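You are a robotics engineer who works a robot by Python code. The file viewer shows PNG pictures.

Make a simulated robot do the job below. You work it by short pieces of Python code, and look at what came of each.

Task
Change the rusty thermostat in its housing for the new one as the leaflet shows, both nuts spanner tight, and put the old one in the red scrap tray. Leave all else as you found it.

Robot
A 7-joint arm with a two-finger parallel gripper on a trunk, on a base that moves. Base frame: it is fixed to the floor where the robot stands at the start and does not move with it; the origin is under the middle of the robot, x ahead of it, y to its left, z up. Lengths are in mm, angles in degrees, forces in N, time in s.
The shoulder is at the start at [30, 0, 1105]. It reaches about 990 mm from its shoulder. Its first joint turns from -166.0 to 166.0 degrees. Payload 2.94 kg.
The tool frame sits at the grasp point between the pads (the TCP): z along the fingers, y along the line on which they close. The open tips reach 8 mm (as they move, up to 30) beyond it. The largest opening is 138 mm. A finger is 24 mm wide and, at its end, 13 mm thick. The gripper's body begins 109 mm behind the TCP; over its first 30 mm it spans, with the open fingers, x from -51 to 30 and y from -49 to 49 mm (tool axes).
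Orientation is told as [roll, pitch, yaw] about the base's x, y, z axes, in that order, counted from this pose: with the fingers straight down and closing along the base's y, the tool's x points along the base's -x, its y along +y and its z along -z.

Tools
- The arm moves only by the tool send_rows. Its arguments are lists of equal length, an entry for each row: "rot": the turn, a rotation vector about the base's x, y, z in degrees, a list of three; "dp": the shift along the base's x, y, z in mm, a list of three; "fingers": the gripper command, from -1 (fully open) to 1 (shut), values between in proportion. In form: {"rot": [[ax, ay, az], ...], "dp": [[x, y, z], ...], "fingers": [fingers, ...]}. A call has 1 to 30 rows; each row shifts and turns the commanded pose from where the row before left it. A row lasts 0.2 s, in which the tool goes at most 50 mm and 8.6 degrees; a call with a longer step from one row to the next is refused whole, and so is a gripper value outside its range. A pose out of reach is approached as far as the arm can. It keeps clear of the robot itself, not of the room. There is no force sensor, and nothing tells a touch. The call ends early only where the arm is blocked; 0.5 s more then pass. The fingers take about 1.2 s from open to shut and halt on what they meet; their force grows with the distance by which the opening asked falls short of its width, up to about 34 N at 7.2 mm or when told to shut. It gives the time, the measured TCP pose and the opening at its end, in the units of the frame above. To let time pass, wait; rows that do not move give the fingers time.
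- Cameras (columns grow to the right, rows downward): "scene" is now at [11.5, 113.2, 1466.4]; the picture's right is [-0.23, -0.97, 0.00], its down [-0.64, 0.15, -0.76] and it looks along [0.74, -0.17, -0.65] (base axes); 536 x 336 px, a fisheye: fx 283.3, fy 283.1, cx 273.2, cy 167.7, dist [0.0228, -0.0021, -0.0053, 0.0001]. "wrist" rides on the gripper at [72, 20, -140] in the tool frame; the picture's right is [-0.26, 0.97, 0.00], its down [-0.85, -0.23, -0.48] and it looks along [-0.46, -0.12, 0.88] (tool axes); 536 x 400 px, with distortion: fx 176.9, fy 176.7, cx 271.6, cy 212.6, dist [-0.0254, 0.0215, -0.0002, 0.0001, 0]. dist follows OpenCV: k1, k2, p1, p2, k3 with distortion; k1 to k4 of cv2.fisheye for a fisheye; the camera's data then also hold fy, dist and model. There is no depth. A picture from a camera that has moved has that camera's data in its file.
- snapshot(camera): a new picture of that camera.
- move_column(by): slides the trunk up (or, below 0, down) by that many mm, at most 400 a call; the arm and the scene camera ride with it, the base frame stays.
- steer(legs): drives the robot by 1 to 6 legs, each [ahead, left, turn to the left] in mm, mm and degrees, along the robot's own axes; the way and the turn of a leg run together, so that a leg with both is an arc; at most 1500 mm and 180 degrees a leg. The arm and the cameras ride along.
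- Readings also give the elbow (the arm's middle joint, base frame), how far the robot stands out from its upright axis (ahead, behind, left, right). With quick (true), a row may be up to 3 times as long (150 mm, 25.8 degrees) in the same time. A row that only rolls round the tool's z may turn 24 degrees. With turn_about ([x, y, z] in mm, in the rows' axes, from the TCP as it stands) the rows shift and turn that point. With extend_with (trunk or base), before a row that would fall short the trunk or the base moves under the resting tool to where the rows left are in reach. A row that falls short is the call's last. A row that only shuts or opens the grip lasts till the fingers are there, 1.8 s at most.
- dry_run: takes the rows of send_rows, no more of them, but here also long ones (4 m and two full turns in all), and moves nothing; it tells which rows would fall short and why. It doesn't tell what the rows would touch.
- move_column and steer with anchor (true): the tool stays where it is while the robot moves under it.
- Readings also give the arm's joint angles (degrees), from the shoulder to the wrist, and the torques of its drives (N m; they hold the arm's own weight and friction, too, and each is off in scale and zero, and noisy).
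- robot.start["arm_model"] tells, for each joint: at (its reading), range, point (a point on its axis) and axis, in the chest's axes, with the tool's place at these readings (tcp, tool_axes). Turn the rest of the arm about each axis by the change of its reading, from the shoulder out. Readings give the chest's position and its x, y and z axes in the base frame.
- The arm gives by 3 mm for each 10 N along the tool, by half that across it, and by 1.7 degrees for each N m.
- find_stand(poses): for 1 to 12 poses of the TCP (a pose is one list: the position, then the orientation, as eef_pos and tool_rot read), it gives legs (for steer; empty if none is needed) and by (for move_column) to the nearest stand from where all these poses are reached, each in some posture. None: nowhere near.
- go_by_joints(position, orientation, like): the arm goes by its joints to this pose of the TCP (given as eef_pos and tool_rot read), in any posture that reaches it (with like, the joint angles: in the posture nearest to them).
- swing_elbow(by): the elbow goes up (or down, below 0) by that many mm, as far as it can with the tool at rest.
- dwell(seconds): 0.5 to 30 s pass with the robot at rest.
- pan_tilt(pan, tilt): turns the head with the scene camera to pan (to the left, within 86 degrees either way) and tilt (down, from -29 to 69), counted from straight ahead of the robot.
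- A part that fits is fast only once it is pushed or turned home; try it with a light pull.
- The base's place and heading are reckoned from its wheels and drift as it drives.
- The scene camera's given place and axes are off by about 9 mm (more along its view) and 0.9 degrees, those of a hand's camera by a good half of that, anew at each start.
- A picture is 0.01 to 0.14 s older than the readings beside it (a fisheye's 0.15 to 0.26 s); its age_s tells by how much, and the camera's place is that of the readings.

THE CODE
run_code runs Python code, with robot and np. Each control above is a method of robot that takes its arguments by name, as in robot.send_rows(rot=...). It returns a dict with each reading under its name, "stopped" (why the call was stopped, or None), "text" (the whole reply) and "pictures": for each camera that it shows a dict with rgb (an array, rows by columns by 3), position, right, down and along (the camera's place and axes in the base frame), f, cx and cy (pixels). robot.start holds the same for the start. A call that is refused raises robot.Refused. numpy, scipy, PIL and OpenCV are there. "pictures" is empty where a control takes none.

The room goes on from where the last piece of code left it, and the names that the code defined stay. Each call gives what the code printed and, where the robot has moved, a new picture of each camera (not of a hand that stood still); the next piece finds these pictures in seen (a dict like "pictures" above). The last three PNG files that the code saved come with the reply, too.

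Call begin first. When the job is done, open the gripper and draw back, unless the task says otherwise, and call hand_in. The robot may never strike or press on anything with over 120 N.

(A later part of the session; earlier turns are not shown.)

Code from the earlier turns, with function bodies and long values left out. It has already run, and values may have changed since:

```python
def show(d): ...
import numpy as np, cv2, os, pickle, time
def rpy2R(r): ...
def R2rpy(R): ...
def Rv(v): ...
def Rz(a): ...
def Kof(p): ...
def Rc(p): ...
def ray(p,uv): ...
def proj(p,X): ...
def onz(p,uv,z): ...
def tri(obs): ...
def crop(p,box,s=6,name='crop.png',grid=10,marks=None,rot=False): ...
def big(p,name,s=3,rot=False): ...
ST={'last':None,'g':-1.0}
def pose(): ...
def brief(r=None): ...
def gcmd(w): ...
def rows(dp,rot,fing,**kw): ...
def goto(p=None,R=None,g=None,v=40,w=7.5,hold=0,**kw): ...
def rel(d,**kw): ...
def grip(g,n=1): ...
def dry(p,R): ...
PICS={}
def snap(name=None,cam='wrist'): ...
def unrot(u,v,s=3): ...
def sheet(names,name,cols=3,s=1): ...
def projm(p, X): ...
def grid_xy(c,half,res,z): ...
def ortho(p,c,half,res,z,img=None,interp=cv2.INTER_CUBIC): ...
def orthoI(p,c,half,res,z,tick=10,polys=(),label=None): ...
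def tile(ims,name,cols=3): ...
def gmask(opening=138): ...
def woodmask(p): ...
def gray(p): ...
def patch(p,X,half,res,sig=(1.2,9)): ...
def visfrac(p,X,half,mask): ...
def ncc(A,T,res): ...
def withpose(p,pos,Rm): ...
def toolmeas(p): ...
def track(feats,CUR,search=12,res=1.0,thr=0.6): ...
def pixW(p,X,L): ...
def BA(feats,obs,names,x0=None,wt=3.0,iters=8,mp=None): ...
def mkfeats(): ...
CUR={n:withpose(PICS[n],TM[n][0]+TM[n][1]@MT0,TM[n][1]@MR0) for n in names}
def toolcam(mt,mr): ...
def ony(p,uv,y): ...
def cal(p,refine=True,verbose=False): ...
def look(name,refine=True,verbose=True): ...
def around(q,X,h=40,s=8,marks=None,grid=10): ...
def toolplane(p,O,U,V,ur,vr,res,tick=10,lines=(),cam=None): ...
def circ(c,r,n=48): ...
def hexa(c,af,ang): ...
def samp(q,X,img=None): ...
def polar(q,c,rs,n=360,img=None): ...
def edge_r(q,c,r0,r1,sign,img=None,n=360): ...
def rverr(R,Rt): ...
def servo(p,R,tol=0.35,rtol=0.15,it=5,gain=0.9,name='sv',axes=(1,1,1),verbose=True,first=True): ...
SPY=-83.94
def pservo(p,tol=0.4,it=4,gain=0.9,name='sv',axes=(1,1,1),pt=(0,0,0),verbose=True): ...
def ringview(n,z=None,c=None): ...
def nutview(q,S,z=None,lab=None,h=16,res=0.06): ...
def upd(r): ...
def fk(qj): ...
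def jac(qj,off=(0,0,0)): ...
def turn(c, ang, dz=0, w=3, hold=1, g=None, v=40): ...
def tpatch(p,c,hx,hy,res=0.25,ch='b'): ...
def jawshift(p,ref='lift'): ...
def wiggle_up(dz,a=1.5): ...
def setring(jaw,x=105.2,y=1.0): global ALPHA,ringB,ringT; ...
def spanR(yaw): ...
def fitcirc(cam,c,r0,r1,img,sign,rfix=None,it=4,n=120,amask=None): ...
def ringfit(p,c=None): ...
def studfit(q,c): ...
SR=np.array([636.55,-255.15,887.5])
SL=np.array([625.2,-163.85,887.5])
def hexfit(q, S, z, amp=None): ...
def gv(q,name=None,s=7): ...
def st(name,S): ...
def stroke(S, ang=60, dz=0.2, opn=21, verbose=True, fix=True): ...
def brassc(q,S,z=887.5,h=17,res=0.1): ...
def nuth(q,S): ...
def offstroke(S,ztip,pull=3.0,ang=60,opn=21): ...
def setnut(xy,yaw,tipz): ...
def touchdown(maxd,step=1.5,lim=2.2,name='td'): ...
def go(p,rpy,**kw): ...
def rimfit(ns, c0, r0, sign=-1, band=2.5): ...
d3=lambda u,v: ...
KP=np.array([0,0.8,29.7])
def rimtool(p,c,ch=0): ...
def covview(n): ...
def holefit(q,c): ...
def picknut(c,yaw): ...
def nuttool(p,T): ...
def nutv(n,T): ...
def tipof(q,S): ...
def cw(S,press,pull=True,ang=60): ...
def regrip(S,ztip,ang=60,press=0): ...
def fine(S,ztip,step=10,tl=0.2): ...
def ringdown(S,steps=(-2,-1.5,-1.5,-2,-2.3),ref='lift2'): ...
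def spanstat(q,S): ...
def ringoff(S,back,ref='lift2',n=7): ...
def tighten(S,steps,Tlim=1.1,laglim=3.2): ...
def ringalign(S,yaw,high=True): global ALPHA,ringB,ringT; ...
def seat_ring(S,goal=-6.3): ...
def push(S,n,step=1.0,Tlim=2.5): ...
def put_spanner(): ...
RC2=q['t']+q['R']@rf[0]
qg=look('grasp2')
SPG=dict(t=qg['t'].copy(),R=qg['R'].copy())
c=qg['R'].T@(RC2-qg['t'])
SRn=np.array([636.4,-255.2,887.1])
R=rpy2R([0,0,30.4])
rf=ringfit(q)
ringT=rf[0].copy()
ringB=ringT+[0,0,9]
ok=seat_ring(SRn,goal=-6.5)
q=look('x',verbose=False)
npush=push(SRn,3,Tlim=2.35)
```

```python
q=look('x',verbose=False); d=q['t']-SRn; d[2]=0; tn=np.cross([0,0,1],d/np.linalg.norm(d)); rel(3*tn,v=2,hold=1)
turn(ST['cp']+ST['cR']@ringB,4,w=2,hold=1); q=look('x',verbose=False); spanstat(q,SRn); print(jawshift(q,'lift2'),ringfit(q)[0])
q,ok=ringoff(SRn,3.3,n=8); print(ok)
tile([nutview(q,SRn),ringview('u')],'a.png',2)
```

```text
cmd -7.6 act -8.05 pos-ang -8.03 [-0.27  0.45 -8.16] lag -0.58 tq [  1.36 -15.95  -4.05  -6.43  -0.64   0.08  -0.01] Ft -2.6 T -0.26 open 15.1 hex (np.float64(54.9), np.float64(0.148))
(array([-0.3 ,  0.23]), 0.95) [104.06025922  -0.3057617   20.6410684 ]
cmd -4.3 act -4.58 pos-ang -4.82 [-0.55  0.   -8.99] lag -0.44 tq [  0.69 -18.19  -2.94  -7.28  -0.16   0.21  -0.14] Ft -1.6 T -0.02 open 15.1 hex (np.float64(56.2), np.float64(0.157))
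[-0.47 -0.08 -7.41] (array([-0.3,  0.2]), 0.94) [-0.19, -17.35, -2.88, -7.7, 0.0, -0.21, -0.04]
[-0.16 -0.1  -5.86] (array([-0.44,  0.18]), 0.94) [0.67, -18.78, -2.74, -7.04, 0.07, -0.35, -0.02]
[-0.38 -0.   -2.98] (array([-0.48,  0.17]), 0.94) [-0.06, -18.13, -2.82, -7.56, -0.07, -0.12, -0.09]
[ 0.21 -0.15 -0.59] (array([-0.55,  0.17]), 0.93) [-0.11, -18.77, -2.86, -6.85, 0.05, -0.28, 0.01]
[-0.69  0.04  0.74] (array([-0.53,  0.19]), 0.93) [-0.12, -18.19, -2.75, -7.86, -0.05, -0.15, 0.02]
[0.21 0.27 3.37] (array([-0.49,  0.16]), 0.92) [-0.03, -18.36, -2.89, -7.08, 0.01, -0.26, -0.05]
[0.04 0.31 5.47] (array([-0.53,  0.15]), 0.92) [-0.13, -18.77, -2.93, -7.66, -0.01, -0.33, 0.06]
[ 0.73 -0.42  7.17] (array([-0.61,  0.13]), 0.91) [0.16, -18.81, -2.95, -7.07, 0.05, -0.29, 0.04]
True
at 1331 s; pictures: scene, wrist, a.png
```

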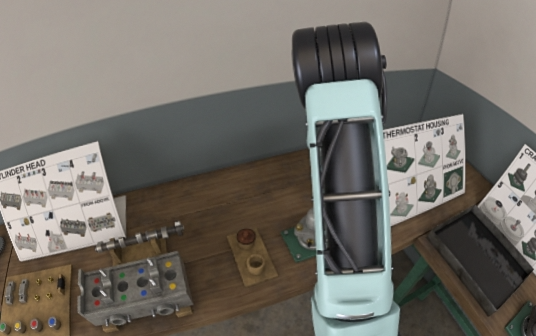

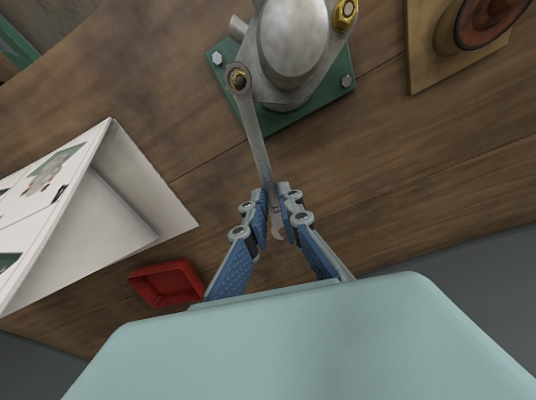

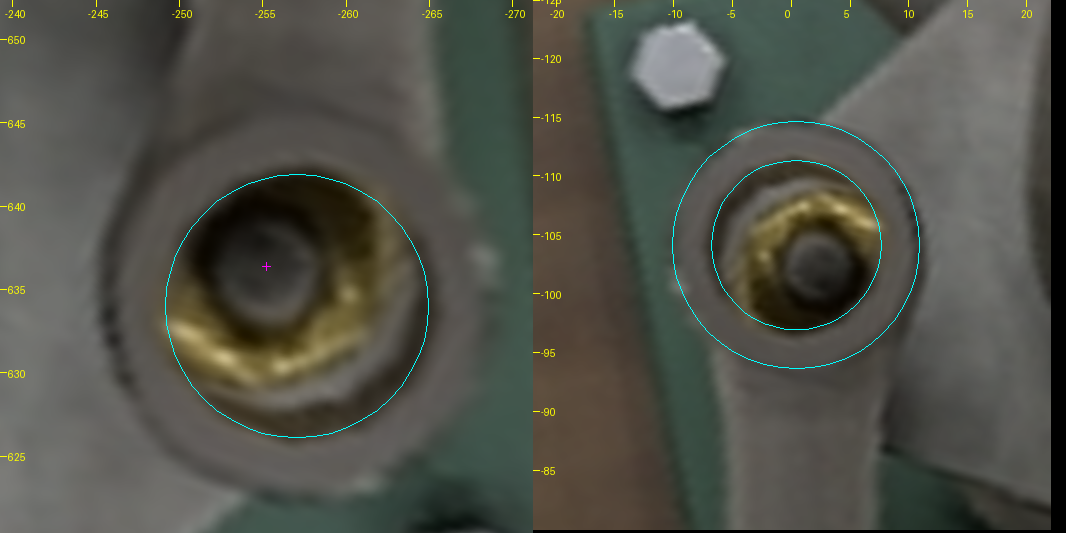

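```python
import inspect
q=look('x'); ST['op']=ST['cp']-q['t']; print(q['t'], ST['op'])
p=ST['cp'].copy(); p[2]=965+ST['op'][2]; goto(p,v=20)
R=rpy2R([0,0,SPY]); go([800,-130,965],[0,0,-20]); go([854,-1,900],R)
go(SPG['t']+[0,0,30],R,v=20)
q=look('pre'); print(q['t'], ST['op']); brief()
```

```text
x n 68 tcp [ 740.74 -264.03  924.41] rpy [-0.1  -0.3  -4.49] err [-0.69 -1.57  7.58] [-0.12 -0.29 -0.19] open 15.1
[ 740.7448136  -264.02696935  924.41143573] [ 0.68883109  1.56530593 -7.58176755]
pre n 20 tcp [854.05  -1.14 858.97] rpy [ -0.24  -0.06 -83.77] err [-0.49 -2.5   7.9 ] [-0.09  0.24  0.17] open 15.1
[854.05077036  -1.14306583 858.97361987] [ 0.68883109  1.56530593 -7.58176755]
t 1336.6 pos [854.4, -0.7, 859.0] rot [-0.2, -0.1, -83.8] open 15.1 q [-24.2, 59.0, -31.4, 66.1, 30.0, 62.7, 75.6] tq [-0.22, -22.41, -4.07, -7.27, 0.08, -0.37, -0.05] chest 1103.9
at 1337 s; pictures: scene, wrist
```

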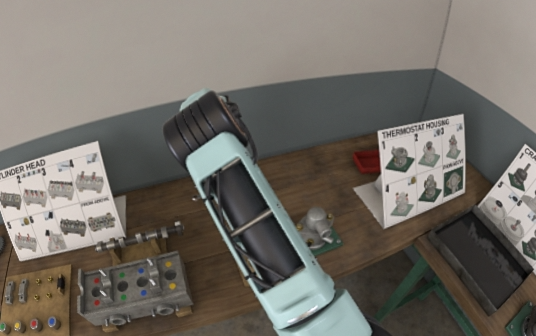

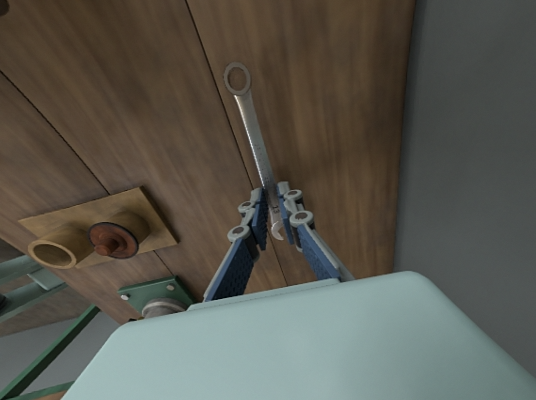

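```python
go(SPG['t']+[0,0,14],R,v=20); q=pservo(SPG['t']+[0,0,12],tol=0.7,verbose=True)
rel([0,0,-11.2],v=4,hold=1); q=look('put'); brief()
grip(gcmd(25)); rel([0,0,10],v=10,hold=1); q=look('put2'); 
rel([0,0,60],v=25,hold=1); q=look('put3'); brief()
```

```text
pservo 0 n 18 [ 0.4   1.73 -2.64] [ -0.15  -0.03 -83.69]
  pservo 1 n 15 [-0.21 -0.63  0.5 ] [ -0.22  -0.12 -83.72]
put n 15 tcp [854.05   0.54 829.32] rpy [ -0.2   -0.12 -83.71] err [-0.86 -2.38  7.82] [-0.14  0.18  0.23] open 15.1
t 1338.9 pos [854.2, -0.7, 828.9] rot [-0.2, -0.1, -83.8] open 15.1 q [-23.9, 61.5, -30.4, 66.1, 30.7, 60.1, 75.4] tq [-0.18, -22.7, -4.0, -7.0, 0.15, -0.31, 0.01] chest 1103.9  
put2 n 14 tcp [854.35   1.59 839.51] rpy [ -0.11  -0.07 -83.72] err [-0.55 -1.33  8.  ] [-0.08  0.1   0.22] open 24.7
put3 n 26 tcp [855.12   0.5  900.66] rpy [ -0.12  -0.08 -83.75] err [ 0.21 -2.42  9.16] [-0.09  0.11  0.19] open 24.7
t 1341.3 pos [854.9, 0.2, 901.0] rot [-0.2, -0.1, -83.8] open 24.7 q [-25.1, 56.4, -33.7, 64.5, 29.9, 67.3, 76.0] tq [0.26, -21.07, -4.2, -7.74, 0.04, -0.23, 0.02] chest 1104.2
at 1341 s; pictures: scene, wrist
```

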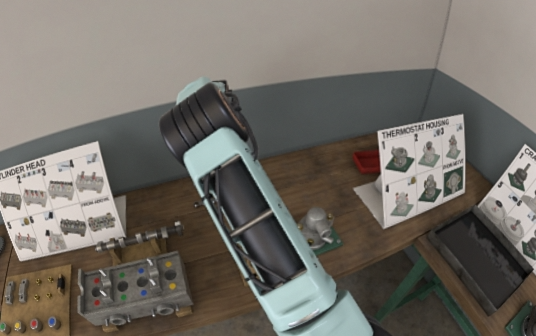

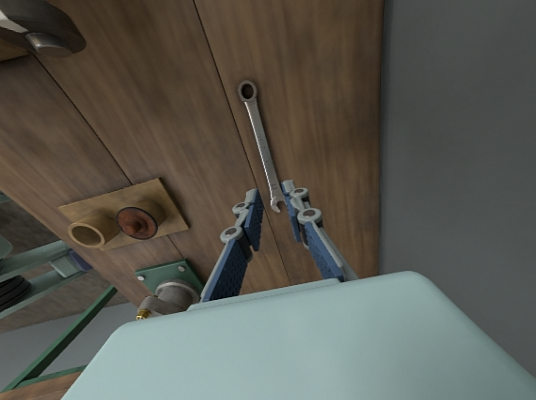

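```python
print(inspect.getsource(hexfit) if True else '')
go([840,-40,965],[0,0,-60]); go([760,-160,965],[0,0,0],g=-1)
go([712,-181,950],[0,0,0]); go([712,-181,875],[0,0,0],v=25)
q1=look('chkL'); brief()
```

```text
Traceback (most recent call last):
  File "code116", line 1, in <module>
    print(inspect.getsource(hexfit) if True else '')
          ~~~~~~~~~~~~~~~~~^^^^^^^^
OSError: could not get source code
at 1341 s; pictures: none, as the robot has not moved
```

```python
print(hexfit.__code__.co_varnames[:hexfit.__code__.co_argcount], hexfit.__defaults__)
go([840,-40,965],[0,0,-60]); go([760,-160,965],[0,0,0],g=-1)
go([712,-181,950],[0,0,0]); go([712,-181,872],[0,0,0],v=25)
q1=look('chkL'); brief()
try: print(hexfit(q1,SL,887))
except Exception as e: print(e)
```

```text
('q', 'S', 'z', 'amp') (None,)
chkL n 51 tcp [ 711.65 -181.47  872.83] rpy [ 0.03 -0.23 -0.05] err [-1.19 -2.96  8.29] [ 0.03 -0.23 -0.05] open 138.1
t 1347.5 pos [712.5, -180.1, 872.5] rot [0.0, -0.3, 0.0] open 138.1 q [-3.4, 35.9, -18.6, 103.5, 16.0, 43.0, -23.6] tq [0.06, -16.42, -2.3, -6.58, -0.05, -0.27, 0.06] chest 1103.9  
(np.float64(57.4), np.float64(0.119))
at 1348 s; pictures: scene, wrist
```

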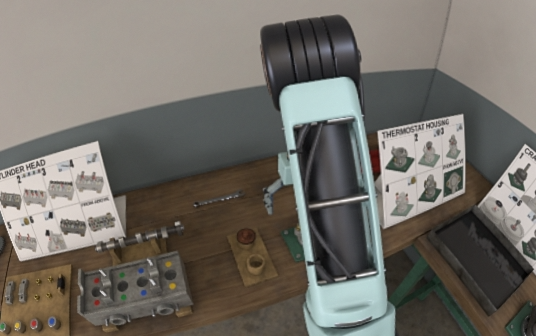

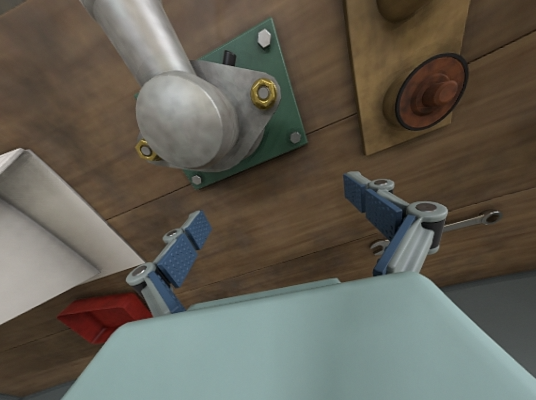

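```python
go([722,-272,872],[0,0,0],v=25)
q2=look('chkR'); print(hexfit(q2,SR,887))
from PIL import Image
Image.fromarray(q2['rgb']).resize((1072,800),Image.LANCZOS).save('chkR_big.png') if 'rgb' in q2 else print(q2.keys())
go([722,-272,965],[0,0,0],v=30)
go([665,-30,965],[0,0,7],g=gcmd(27))
go([661,-26,925],[0,0,7],v=25)
q=look('old0'); brief()
```

```text
chkR n 54 tcp [ 722.06 -271.39  872.44] rpy [ 0.05 -0.22 -0.06] err [-0.79 -1.88  7.9 ] [ 0.05 -0.22 -0.06] open 138.1
(np.float64(56.8), np.float64(0.122))
old0 n 68 tcp [662.44 -23.55 925.96] rpy [ 0.09 -0.16  6.96] err [ 0.59 -0.04  8.41] [ 0.11 -0.14 -0.04] open 27.0
t 1353.0 pos [662.1, -22.5, 925.8] rot [-0.1, -0.2, 7.0] open 27.0 q [-20.5, 23.1, -14.4, 113.3, 8.1, 44.3, -5.5] tq [0.51, -14.06, -1.45, -6.7, 0.05, -0.25, -0.03] chest 1105.8
at 1353 s; pictures: scene, wrist, chkR_big.png
```

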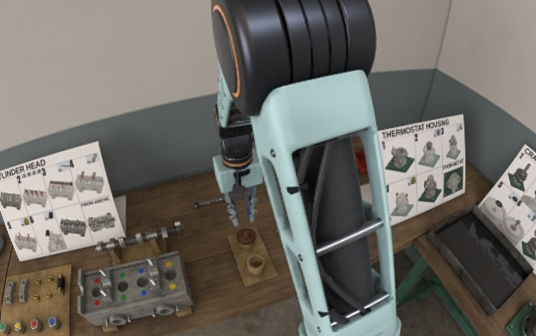

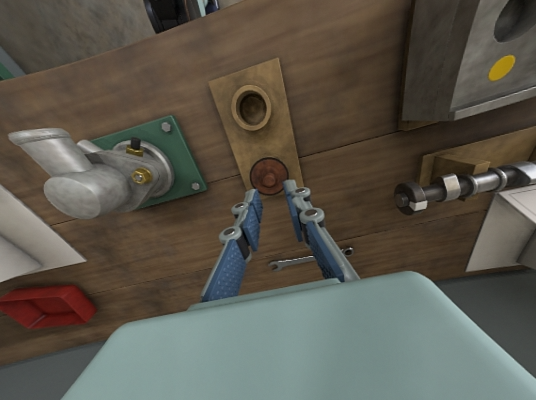

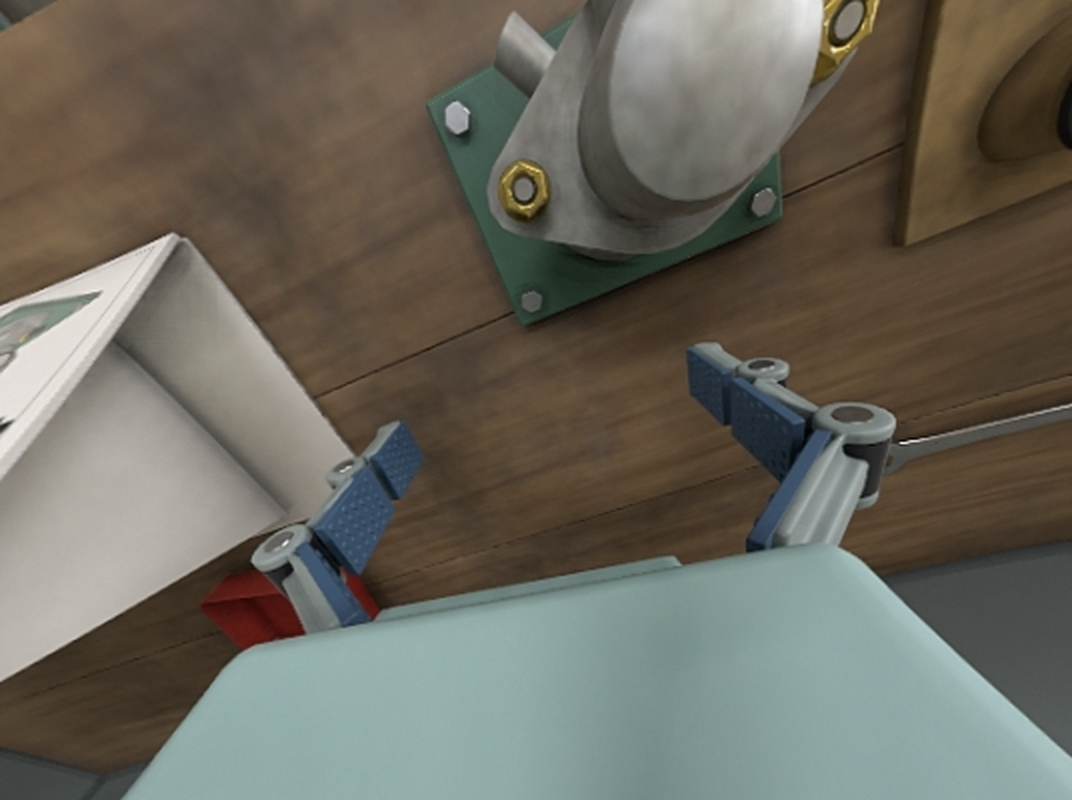

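```python
ST['op']=ST['cp']-q['t']
rim=np.array([661.0,-25.8,839.7])
go([661,-26.4,895],[0,0,7],v=15)
q=pservo(rim+[0,0,18],pt=KP,name='old1')
try: print(rimfit(['old0','old1'],rim,24.5))
except Exception as e: print('rimfit',e)
Image.fromarray(q['rgb'][120:280,190:370]).resize((900,800),Image.LANCZOS).save('o1.png')
brief()
```

```text
pservo 0 n 57 [ 0.69  0.94 -7.83] [ 0.1  -0.18  6.93]
  pservo 1 n 54 [-0.13  0.58 -0.37] [ 0.09 -0.16  6.96]
  pservo 2 n 53 [ 0.53  0.11 -0.7 ] [ 0.08 -0.22  6.94]
  pservo 3 n 55 [-0.43  0.25 -0.68] [ 0.09 -0.21  6.95]
  pservo 4 n 56 [-0.38  0.26  0.36] [ 0.09 -0.22  6.95]
(array([659.47, -26.12, 841.56]), np.float64(24.16), np.float64(0.17))
t 1356.1 pos [660.5, -27.3, 887.8] rot [0.0, -0.2, 6.9] open 27.0 q [-19.0, 27.2, -13.2, 114.9, 9.7, 38.6, -7.3] tq [0.41, -14.53, -1.38, -5.73, 0.02, -0.34, 0.05] chest 1105.8
at 1356 s; pictures: scene, wrist, o1.png
```

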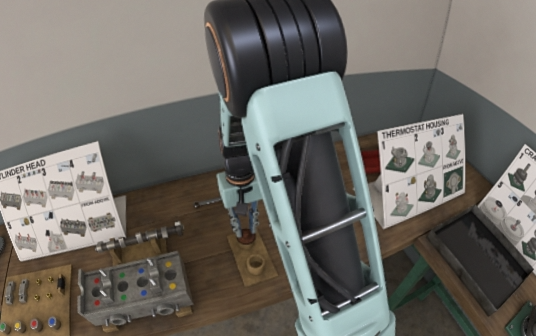

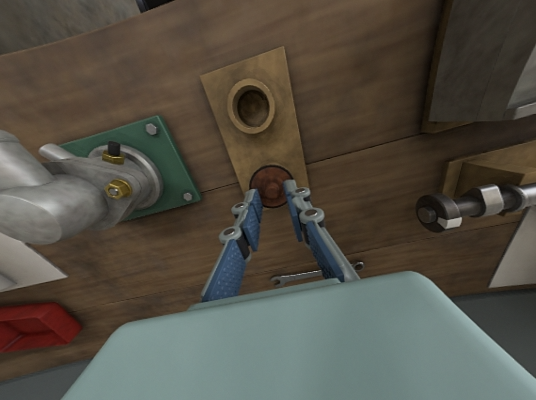

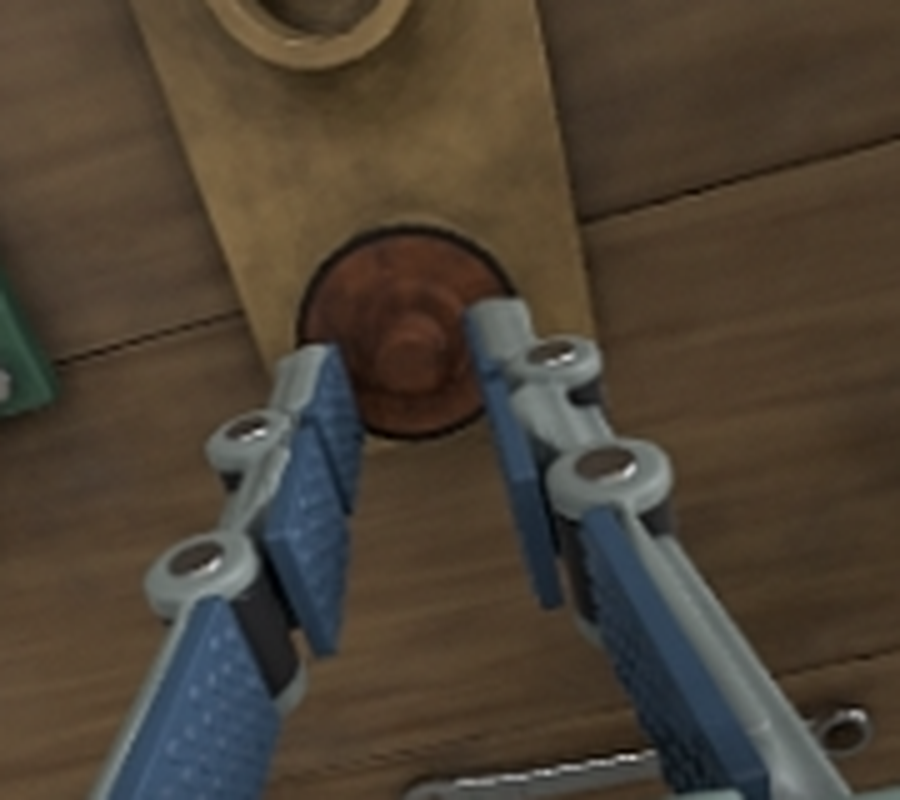

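```python
rel([0,0,-12.0],v=5,hold=1); q=look('old2'); 
grip(1); q=look('old3'); brief()
Image.fromarray(q['rgb'][120:280,190:370]).resize((900,800),Image.LANCZOS).save('o3.png')
if 13<ST['last']['opening']<18 if 'opening' in ST['last'] else True:
    pass
print(ST['last'].keys())
```

```text
old2 n 49 tcp [661.24 -26.19 874.03] rpy [ 0.09 -0.14  6.97] err [ 0.24 -1.51  8.06] [ 0.1  -0.13 -0.02] open 27.0
old3 n 52 tcp [661.2  -26.1  874.07] rpy [ 0.09 -0.2   6.98] err [ 0.2  -1.43  8.09] [ 0.11 -0.18 -0.02] open 15.9
t 1357.8 pos [662.4, -26.9, 873.1] rot [0.0, -0.2, 6.9] open 15.9 q [-18.7, 28.8, -12.7, 115.2, 10.2, 36.9, -7.6] tq [0.31, -14.55, -1.46, -5.93, 0.08, -0.22, 0.0] chest 1105.8  
dict_keys(['stopped', 'text', 't', 'eef_pos', 'tool_rot', 'opening', 'joint angles', 'joint torques', 'elbow', "joints allow a turn about the tool's z of", 'trunk travel left (down, up)', 'robot x, y, heading', 'stands out', 'chest position', 'chest axes', 'head pan, tilt', 'pictures'])
at 1358 s; pictures: scene, wrist, o3.png
```

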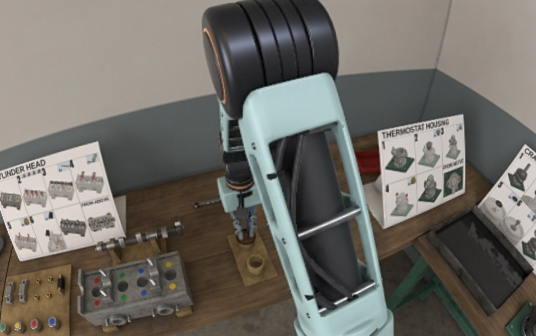

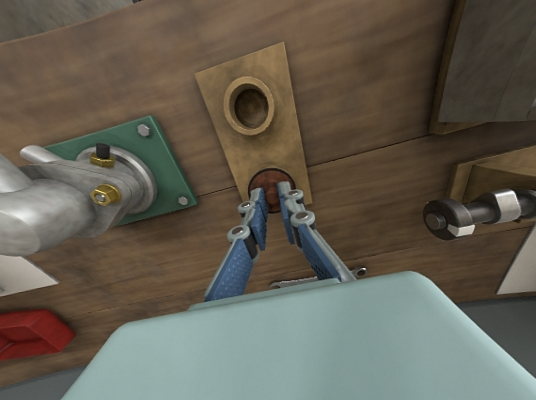

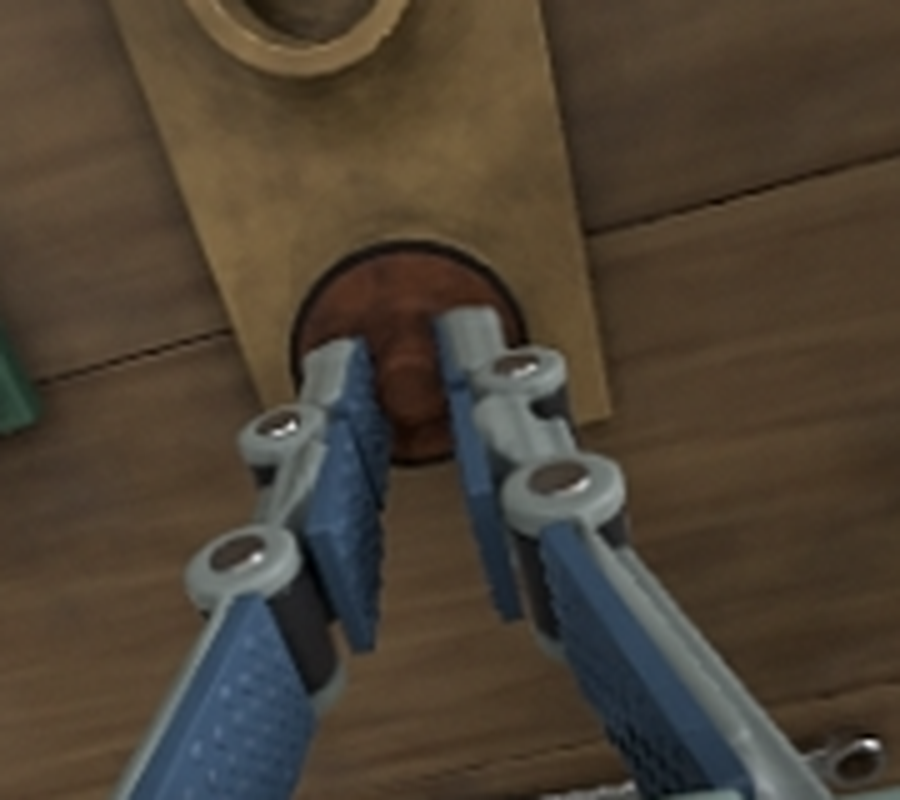

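```python
rel([0,0,15],v=6,hold=1); q=look('old4')
rel([0,0,50],v=12,hold=1); q=look('old5'); brief()
Image.fromarray(q['rgb'][120:280,190:370]).resize((900,800),Image.LANCZOS).save('o5.png')
print(ST['last']['text'])
```

```text
old4 n 60 tcp [661.91 -26.22 890.09] rpy [ 0.09 -0.17  6.97] err [ 0.91 -1.55  9.11] [ 0.11 -0.16 -0.03] open 15.9
old5 n 73 tcp [660.31 -26.32 939.99] rpy [ 0.08 -0.21  6.98] err [-0.7  -1.64  9.01] [ 0.11 -0.2  -0.02] open 15.9
t 1360.3 pos [660.2, -26.2, 939.7] rot [-0.1, -0.2, 6.9] open 15.9 q [-20.1, 21.3, -14.2, 113.2, 7.2, 46.1, -5.1] tq [0.31, -13.37, -1.74, -7.51, 0.13, -0.19, -0.06] chest 1105.8  
t: 1360.3
eef_pos: [660.2, -26.2, 939.7]
tool_rot: [-0.1, -0.2, 6.9]
opening: 15.9
joint angles: [-20.1, 21.3, -14.2, 113.2, 7.2, 46.1, -5.1]
joint torques: [0.31, -13.37, -1.74, -7.51, 0.13, -0.19, -0.06]
elbow: [384.6, -39.5, 1430.1]
joints allow a turn about the tool's z of: [220.0, -230.0]
trunk travel left (down, up): [-325.0, 129.0]
robot x, y, heading: [201.7, -88.3, 0.1]
stands out: [514.0, 283.0, 283.0, 283.0]
chest position: [199.7, -87.2, 1105.8]
chest axes: [[1.0, -0.0002, -0.0001], [0.0002, 1.0, 0.0], [0.0001, 0.0, 1.0]]
head pan, tilt: [-13.4, 40.9]
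at 1360 s; pictures: scene, wrist, o5.png
```

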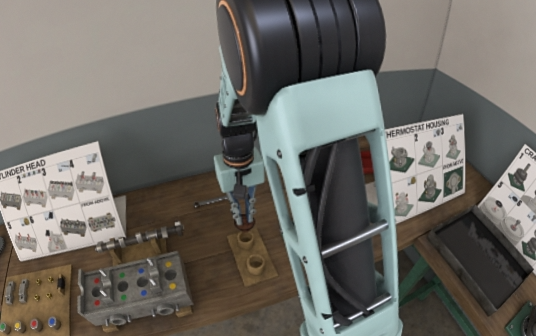

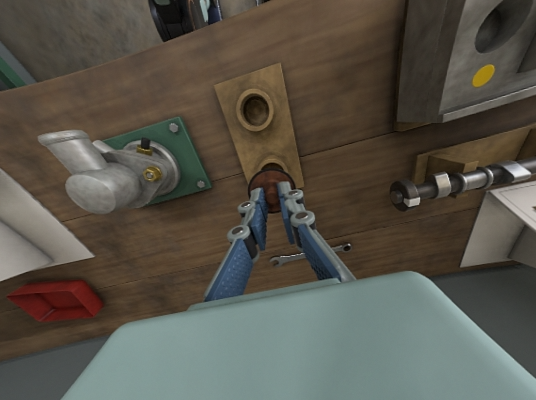

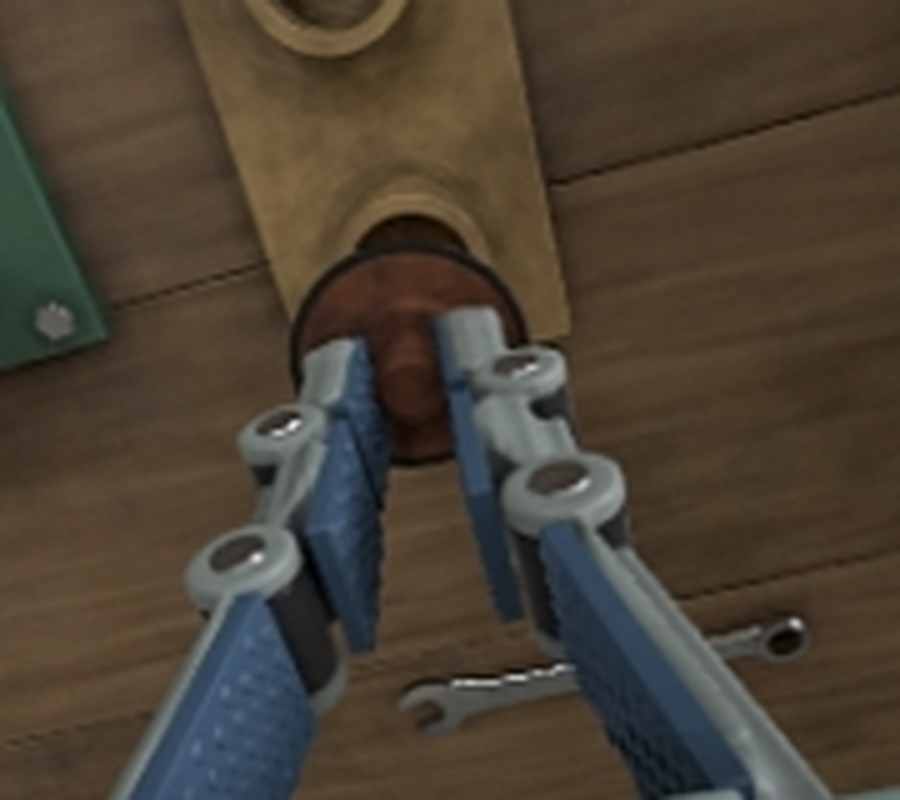

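```python
go([700,-26,1010],[0,0,7],v=25)
r=robot.pan_tilt(pan=-50,tilt=69); upd(r)
s=robot.snapshot(camera='scene'); im=s['pictures']['scene']['rgb']
Image.fromarray(im).resize((1340,840),Image.LANCZOS).save('floor1.png')
pc=s['pictures']['scene']; print({k:v for k,v in pc.items() if k!='rgb'})
```

```text
{'position': array([ 157.7,    0.9, 1428.1]), 'right': array([-0.767 , -0.6417,  0.    ]), 'down': array([-0.5984,  0.7152, -0.3613]), 'along': array([ 0.2318, -0.2771, -0.9325]), 'f': 283.3, 'cx': 273.2, 'cy': 167.7, 'fy': 283.1, 'dist': array([ 0.0228, -0.0021, -0.0053,  0.0001]), 'model': 'fisheye', 'age_s': 0.199}
at 1363 s; pictures: scene, wrist, floor1.png
```

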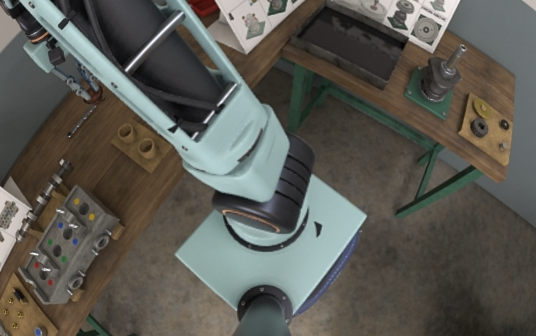

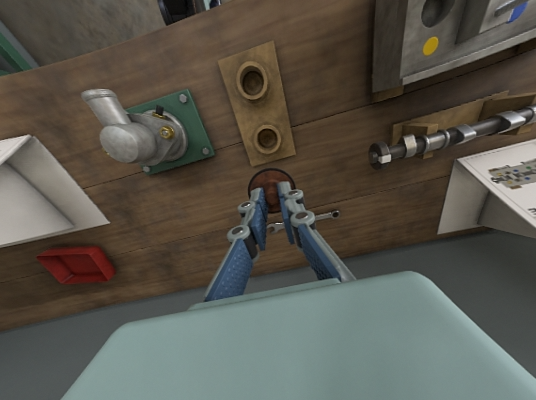

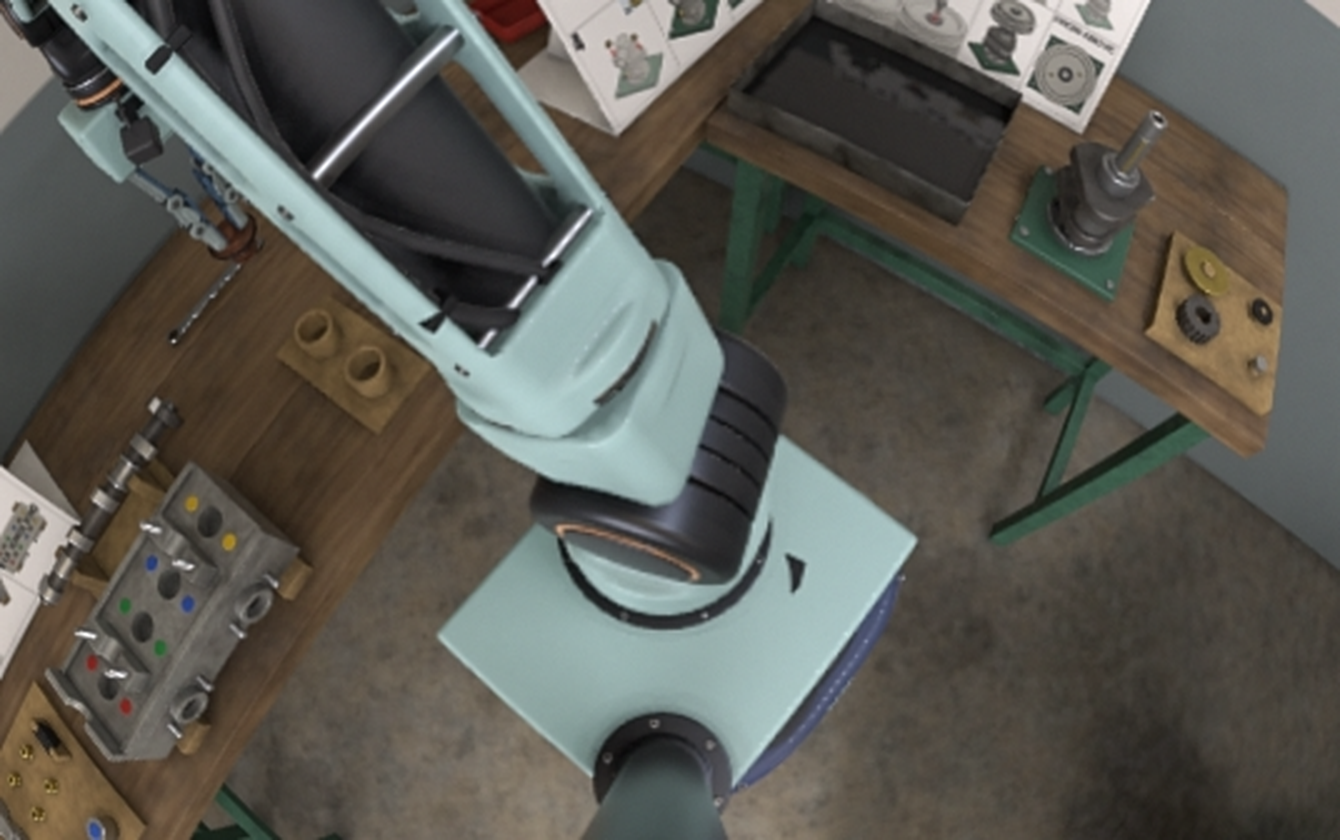

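```python
import cv2
def sray(pc,u,v):
    K=np.array([[pc['f'],0,pc['cx']],[0,pc['fy'],pc['cy']],[0,0,1]])
    n=cv2.fisheye.undistortPoints(np.array([[[u,v]]],float),K,np.array(pc['dist'],float).reshape(4,1))[0,0]
    d=n[0]*pc['right']+n[1]*pc['down']+pc['along']; return pc['position'],d
def sz(pc,u,v,z):
    o,d=sray(pc,u,v); return (o+d*(z-o[2])/d[2]).round(0)
for nm,u,v,z in [('foot',1000,540,0),('foot2',1050,405,0),('corner',1262,440,800),('corner2',708,125,800),('leg',735,330,0),('leg top',745,160,740),('frontedge',465,430,790),('fe2',230,780,790),('fe3',640,215,790),('trayc',965,215,800),('chest',915,540,950)]:
    print(nm,sz(pc,u/2.5-0.3,v/2.5-0.3,z))
def tiltR(yaw,tilt,az):
    from scipy.spatial.transform import Rotation as Ro
    a=np.radians(az); ax=np.array([np.sin(a),-np.cos(a),0])
    return Ro.from_rotvec(ax*np.radians(tilt)).as_matrix()@rpy2R([0,0,yaw])
Rt=tiltR(-90,10,-25); print(Rt.round(2), R2rpy(Rt))
print(robot.find_stand(poses=[[890,-540,868]+list(R2rpy(Rt)),[890,-540,930]+list(R2rpy(Rt))])['text'])
```

```text
foot [-195. -650.    0.]
foot2 [ -132. -1013.     0.]
corner [-234. -611.  800.]
corner2 [ 538. -499.  800.]
leg [ 565. -668.   -0.]
leg top [ 498. -528.  740.]
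frontedge [476. -42. 790.]
fe2 [415. 391. 790.]
fe3 [ 513. -347.  790.]
trayc [ 226. -595.  800.]
chest [  93. -176.  950.]
[[ 0.01  0.99  0.16]
 [ 1.    0.01 -0.07]
 [-0.07  0.16 -0.98]] [  9.07946747  -4.20854252 -90.33430565]
legs: [[150.0, -150.0, 0.0]]
by: 0.0
at 1363 s; pictures: scene, wrist
```

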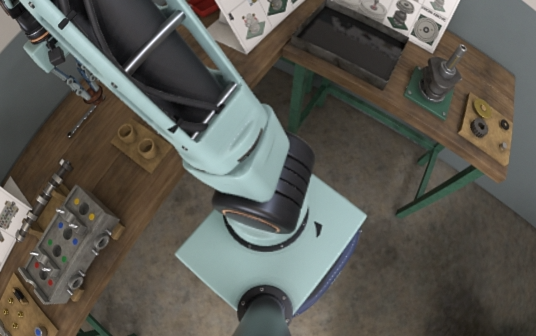

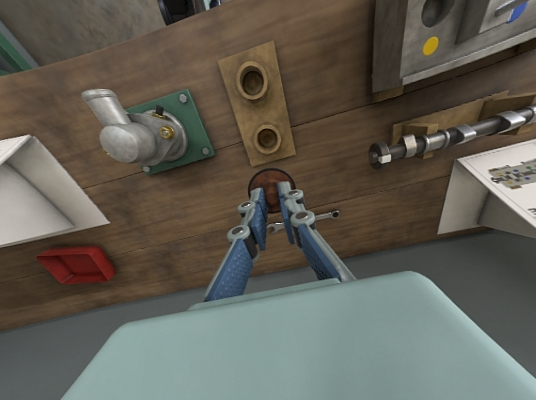

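```python
q=look('predrive'); 
r=robot.steer(legs=[[40,-130,0]]); upd(r); print(r['stopped']); print(r['text'])
ST['cp'],ST['cR']=pose(); ST['op']=np.zeros(3)
r=robot.pan_tilt(pan=-28,tilt=42); upd(r)
q=look('postdrive'); brief()
```

```text
predrive n 91 tcp [ 700.76  -24.53 1010.45] rpy [ 0.11 -0.2   6.95] err [ 1.13 -0.77  9.51] [ 0.13 -0.18 -0.05] open 15.9
None
t: 1364.8
eef_pos: [741.1, -153.6, 1009.6]
tool_rot: [-0.1, -0.2, 6.9]
opening: 15.9
joint angles: [-21.6, 21.1, -17.3, 100.3, 7.2, 59.6, -5.2]
joint torques: [0.14, -15.04, -1.95, -7.85, -0.06, -0.35, 0.01]
elbow: [421.9, -168.4, 1429.6]
trunk travel left (down, up): [-325.0, 129.0]
robot x, y, heading: [239.5, -215.6, -0.3]
stands out: [555.0, 283.0, 283.0, 283.0]
chest position: [237.2, -215.5, 1104.9]
chest axes: [[1.0, -0.0017, 0.0], [0.0017, 1.0, -0.0003], [0.0, 0.0003, 1.0]]
head pan, tilt: [-50.1, 68.8]
postdrive n 77 tcp [ 740.22 -153.74 1010.24] rpy [ 0.08 -0.19  6.93] err [-0.88 -0.14  0.64] [0.17 0.03 0.03] open 15.9
t 1366.1 pos [740.3, -154.5, 1009.2] rot [0.1, -0.2, 6.8] open 15.9 q [-21.5, 21.1, -17.3, 100.3, 7.2, 59.6, -5.3] tq [0.12, -14.17, -1.56, -8.29, 0.13, -0.2, -0.05] chest 1104.6
at 1366 s; pictures: scene, wrist
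```

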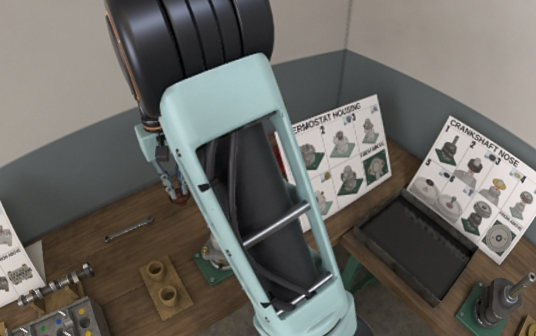

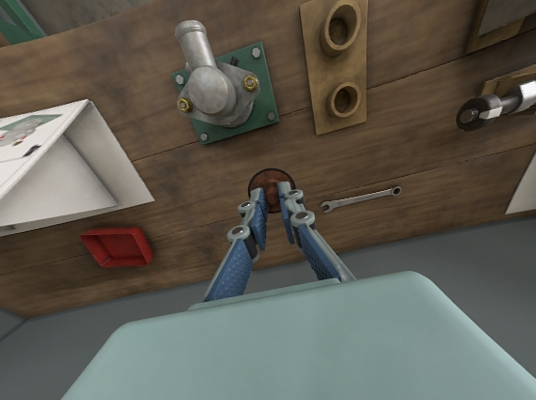

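```python
for t_ in (6,10,14):
    Rt=tiltR(-90,t_,-25)
    for p in ([892,-545,868],[892,-545,940]):
        d=dry(p,Rt); print(t_,p,d if isinstance(d,str) else (d or {}).get('text') if d is not None else None)
Rt=tiltR(-90,10,-25)
go([860,-230,1000],tiltR(-45,5,-25),v=30)
go([890,-310,980],Rt,v=25)
q=look('tr0'); brief(); print(ST['last']['elbow'])
Image.fromarray(q['rgb']).resize((1072,800),Image.LANCZOS).save('tr0b.png')
```

```text
every row is in reach
6 [892, -545, 868] every row is in reach
every row is in reach
6 [892, -545, 940] every row is in reach
every row is in reach
10 [892, -545, 868] every row is in reach
every row is in reach
10 [892, -545, 940] every row is in reach
every row is in reach
14 [892, -545, 868] every row is in reach
every row is in reach
14 [892, -545, 940] every row is in reach
tr0 n 50 tcp [ 888.45 -308.67  979.17] rpy [  9.24  -4.31 -90.52] err [-1.55  1.33 -0.83] [-0.1  -0.16 -0.17] open 15.9
t 1370.4 pos [888.6, -309.0, 979.2] rot [9.3, -4.3, -90.7] open 15.9 q [-14.7, 43.2, -36.0, 76.8, 25.3, 57.9, 66.9] tq [-0.11, -20.08, -4.68, -7.76, 0.05, -0.72, -0.04] chest 1104.6  
[531.4, -171.7, 1347.4]
at 1370 s; pictures: scene, wrist, tr0b.png
```

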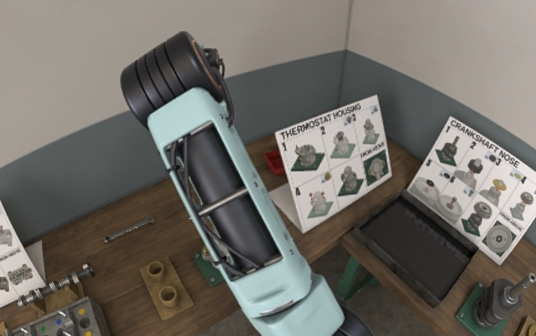

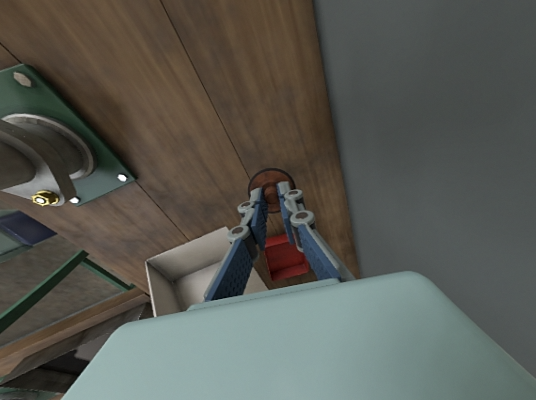

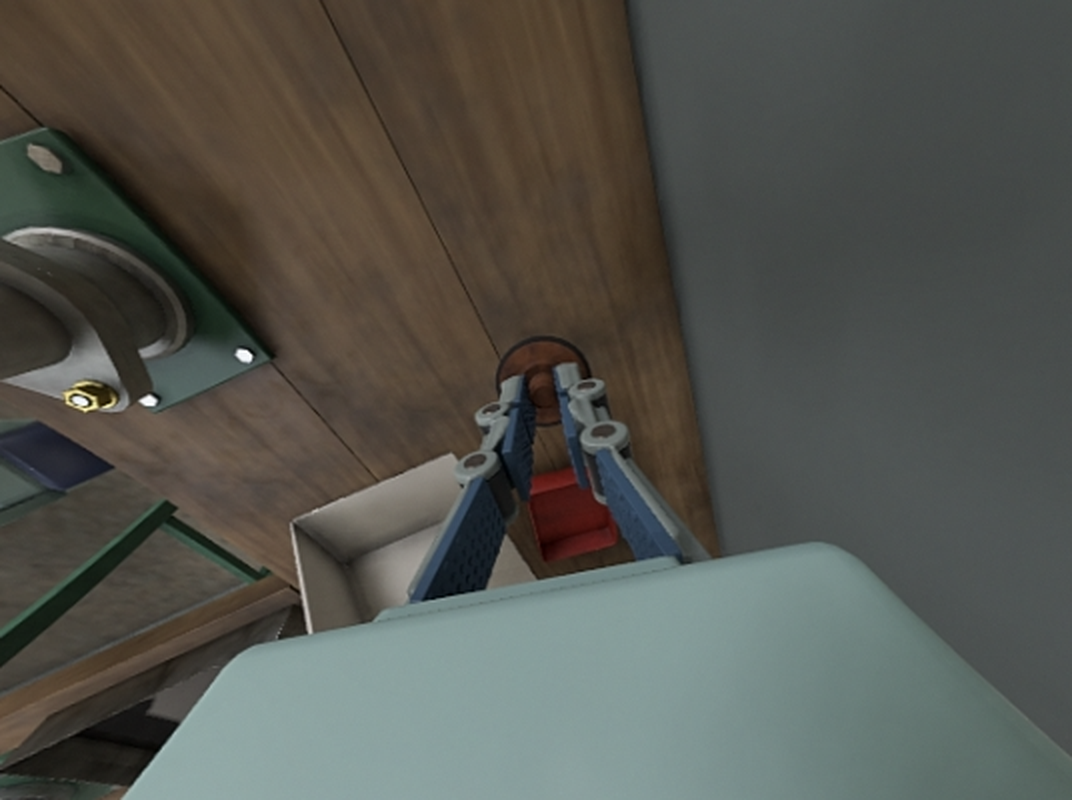

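```python
s=robot.snapshot(camera='scene'); pc=s['pictures']['scene']
def sproj(pc,P):
    P=np.atleast_2d(np.array(P,float))-pc['position']; X=np.stack([P@pc['right'],P@pc['down'],P@pc['along']],1)
    K=np.array([[pc['f'],0,pc['cx']],[0,pc['fy'],pc['cy']],[0,0,1]])
    return cv2.fisheye.projectPoints(X.reshape(-1,1,3),np.zeros(3),np.zeros(3),K,np.array(pc['dist'],float).reshape(4,1))[0].reshape(-1,2)
print(sproj(pc,[[753,-428,1058],[790,-830,1058],[600,-441,800],[945,-495,829],[845,-495,829]]).round(1))
Image.fromarray(pc['rgb'][80:250,220:420]).resize((1000,850),Image.LANCZOS).save('sc1.png')
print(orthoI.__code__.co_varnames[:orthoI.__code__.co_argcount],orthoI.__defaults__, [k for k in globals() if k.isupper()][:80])
```

```text
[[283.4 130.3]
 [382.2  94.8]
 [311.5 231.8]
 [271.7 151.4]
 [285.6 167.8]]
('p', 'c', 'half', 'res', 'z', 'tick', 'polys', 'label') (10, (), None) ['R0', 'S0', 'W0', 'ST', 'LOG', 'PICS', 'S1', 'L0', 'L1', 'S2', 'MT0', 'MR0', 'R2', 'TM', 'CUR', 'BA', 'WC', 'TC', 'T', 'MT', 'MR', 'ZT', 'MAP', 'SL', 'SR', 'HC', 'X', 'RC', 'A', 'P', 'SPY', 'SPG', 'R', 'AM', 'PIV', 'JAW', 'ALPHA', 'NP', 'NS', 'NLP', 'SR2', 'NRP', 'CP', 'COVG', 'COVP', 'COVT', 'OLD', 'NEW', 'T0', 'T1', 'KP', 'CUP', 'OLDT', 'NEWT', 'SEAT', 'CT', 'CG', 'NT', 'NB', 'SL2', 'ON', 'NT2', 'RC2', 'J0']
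at 1370 s; pictures: sc1.png
```

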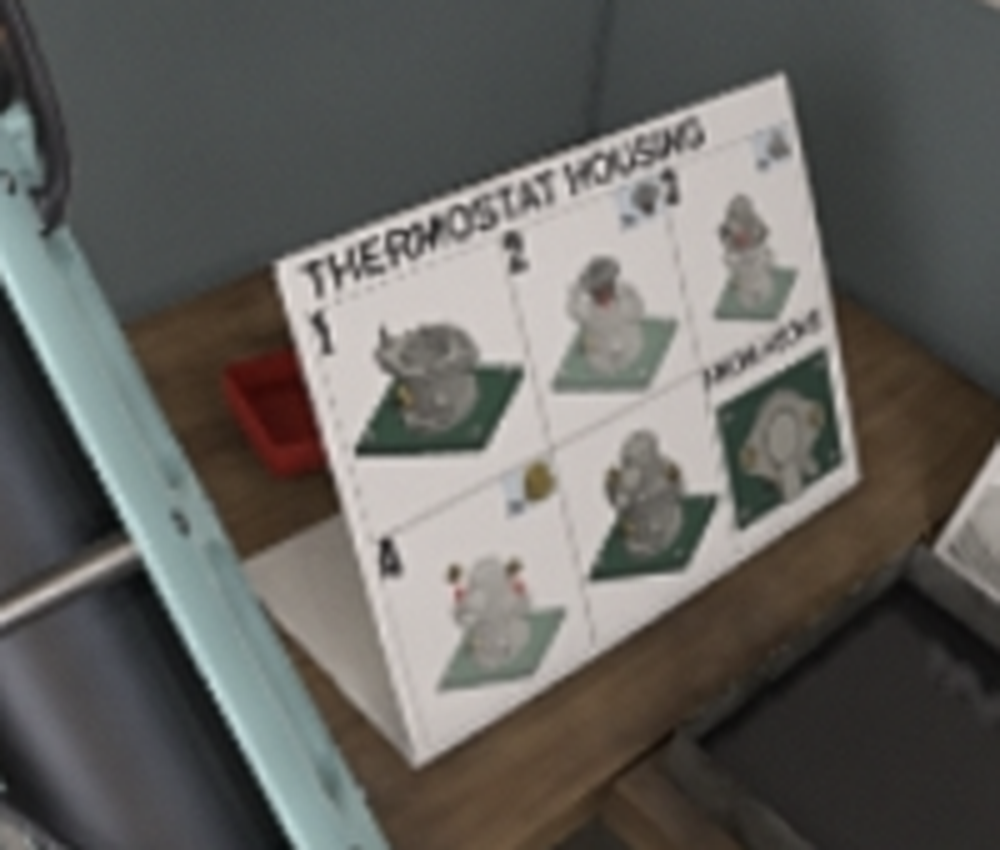

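```python
go([900,-400,960],Rt,v=20)
q=look('tr1'); brief(); print(ST['last']['elbow'])
ims=[]
for n in ['postdrive','tr0','tr1']:
    ims.append(orthoI(PICS[n],[892,-553],110,0.5,829,tick=20))
print(type(ims[0]))
W=sum(i.size[0] for i in ims); o=Image.new('RGB',(W,ims[0].size[1])); x=0
for i in ims: o.paste(i,(x,0)); x+=i.size[0]
o.save('trayo.png')
```

```text
tr1 n 30 tcp [ 899.12 -397.23  960.3 ] rpy [  9.32  -4.3  -90.33] err [-0.88  2.77  0.3 ] [-0.09 -0.24  0.02] open 15.9
t 1371.9 pos [898.9, -398.4, 960.3] rot [9.3, -4.3, -90.4] open 15.9 q [-4.1, 48.8, -35.2, 69.5, 28.8, 59.6, 58.4] tq [-0.36, -21.25, -4.45, -7.57, -0.07, -0.7, 0.08] chest 1104.2  
[554.8, -213.0, 1322.8]
<class 'PIL.Image.Image'>
at 1372 s; pictures: scene, wrist, trayo.png
```

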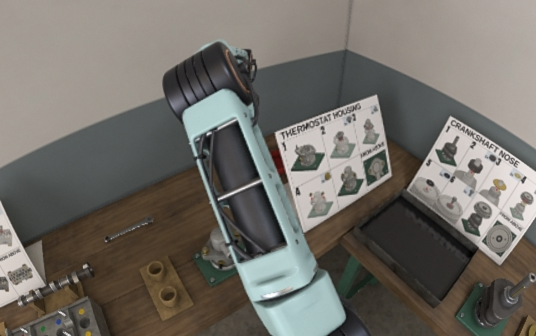

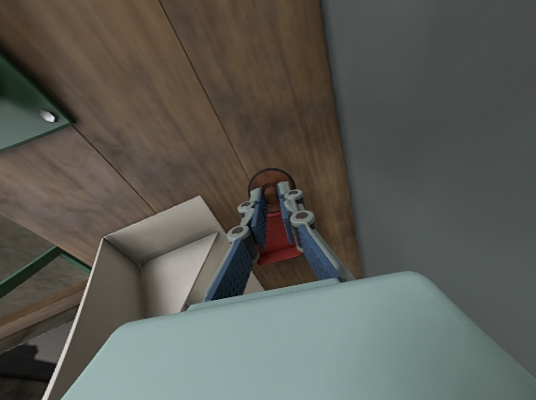

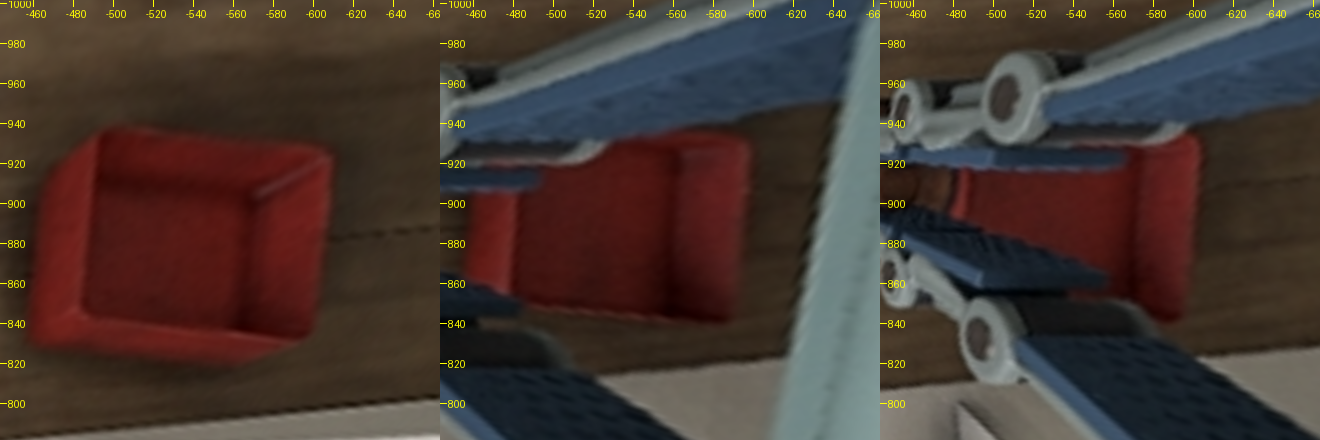

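```python
Rt=tiltR(-90,5,-40)
for p in ([888,-541,862],[888,-541,925]): dry(p,Rt)
go([895,-470,935],Rt,v=15)
q=look('tr2'); brief(); print(ST['last']['elbow'])
Image.fromarray(q['rgb']).resize((1072,800),Image.LANCZOS).save('tr2b.png')
```

```text
every row is in reach
every row is in reach
tr2 n 15 tcp [ 893.92 -468.48  935.07] rpy [  4.01  -3.29 -90.1 ] err [-1.08  1.52  0.07] [-0.08 -0.18  0.02] open 15.9
t 1373.5 pos [894.9, -469.4, 935.1] rot [4.0, -3.4, -90.1] open 15.9 q [6.4, 57.6, -33.6, 55.5, 28.6, 68.8, 55.3] tq [0.46, -23.36, -4.28, -7.97, 0.12, -0.46, -0.02] chest 1104.2  
[583.1, -271.6, 1274.5]
at 1373 s; pictures: scene, wrist, tr2b.png
```

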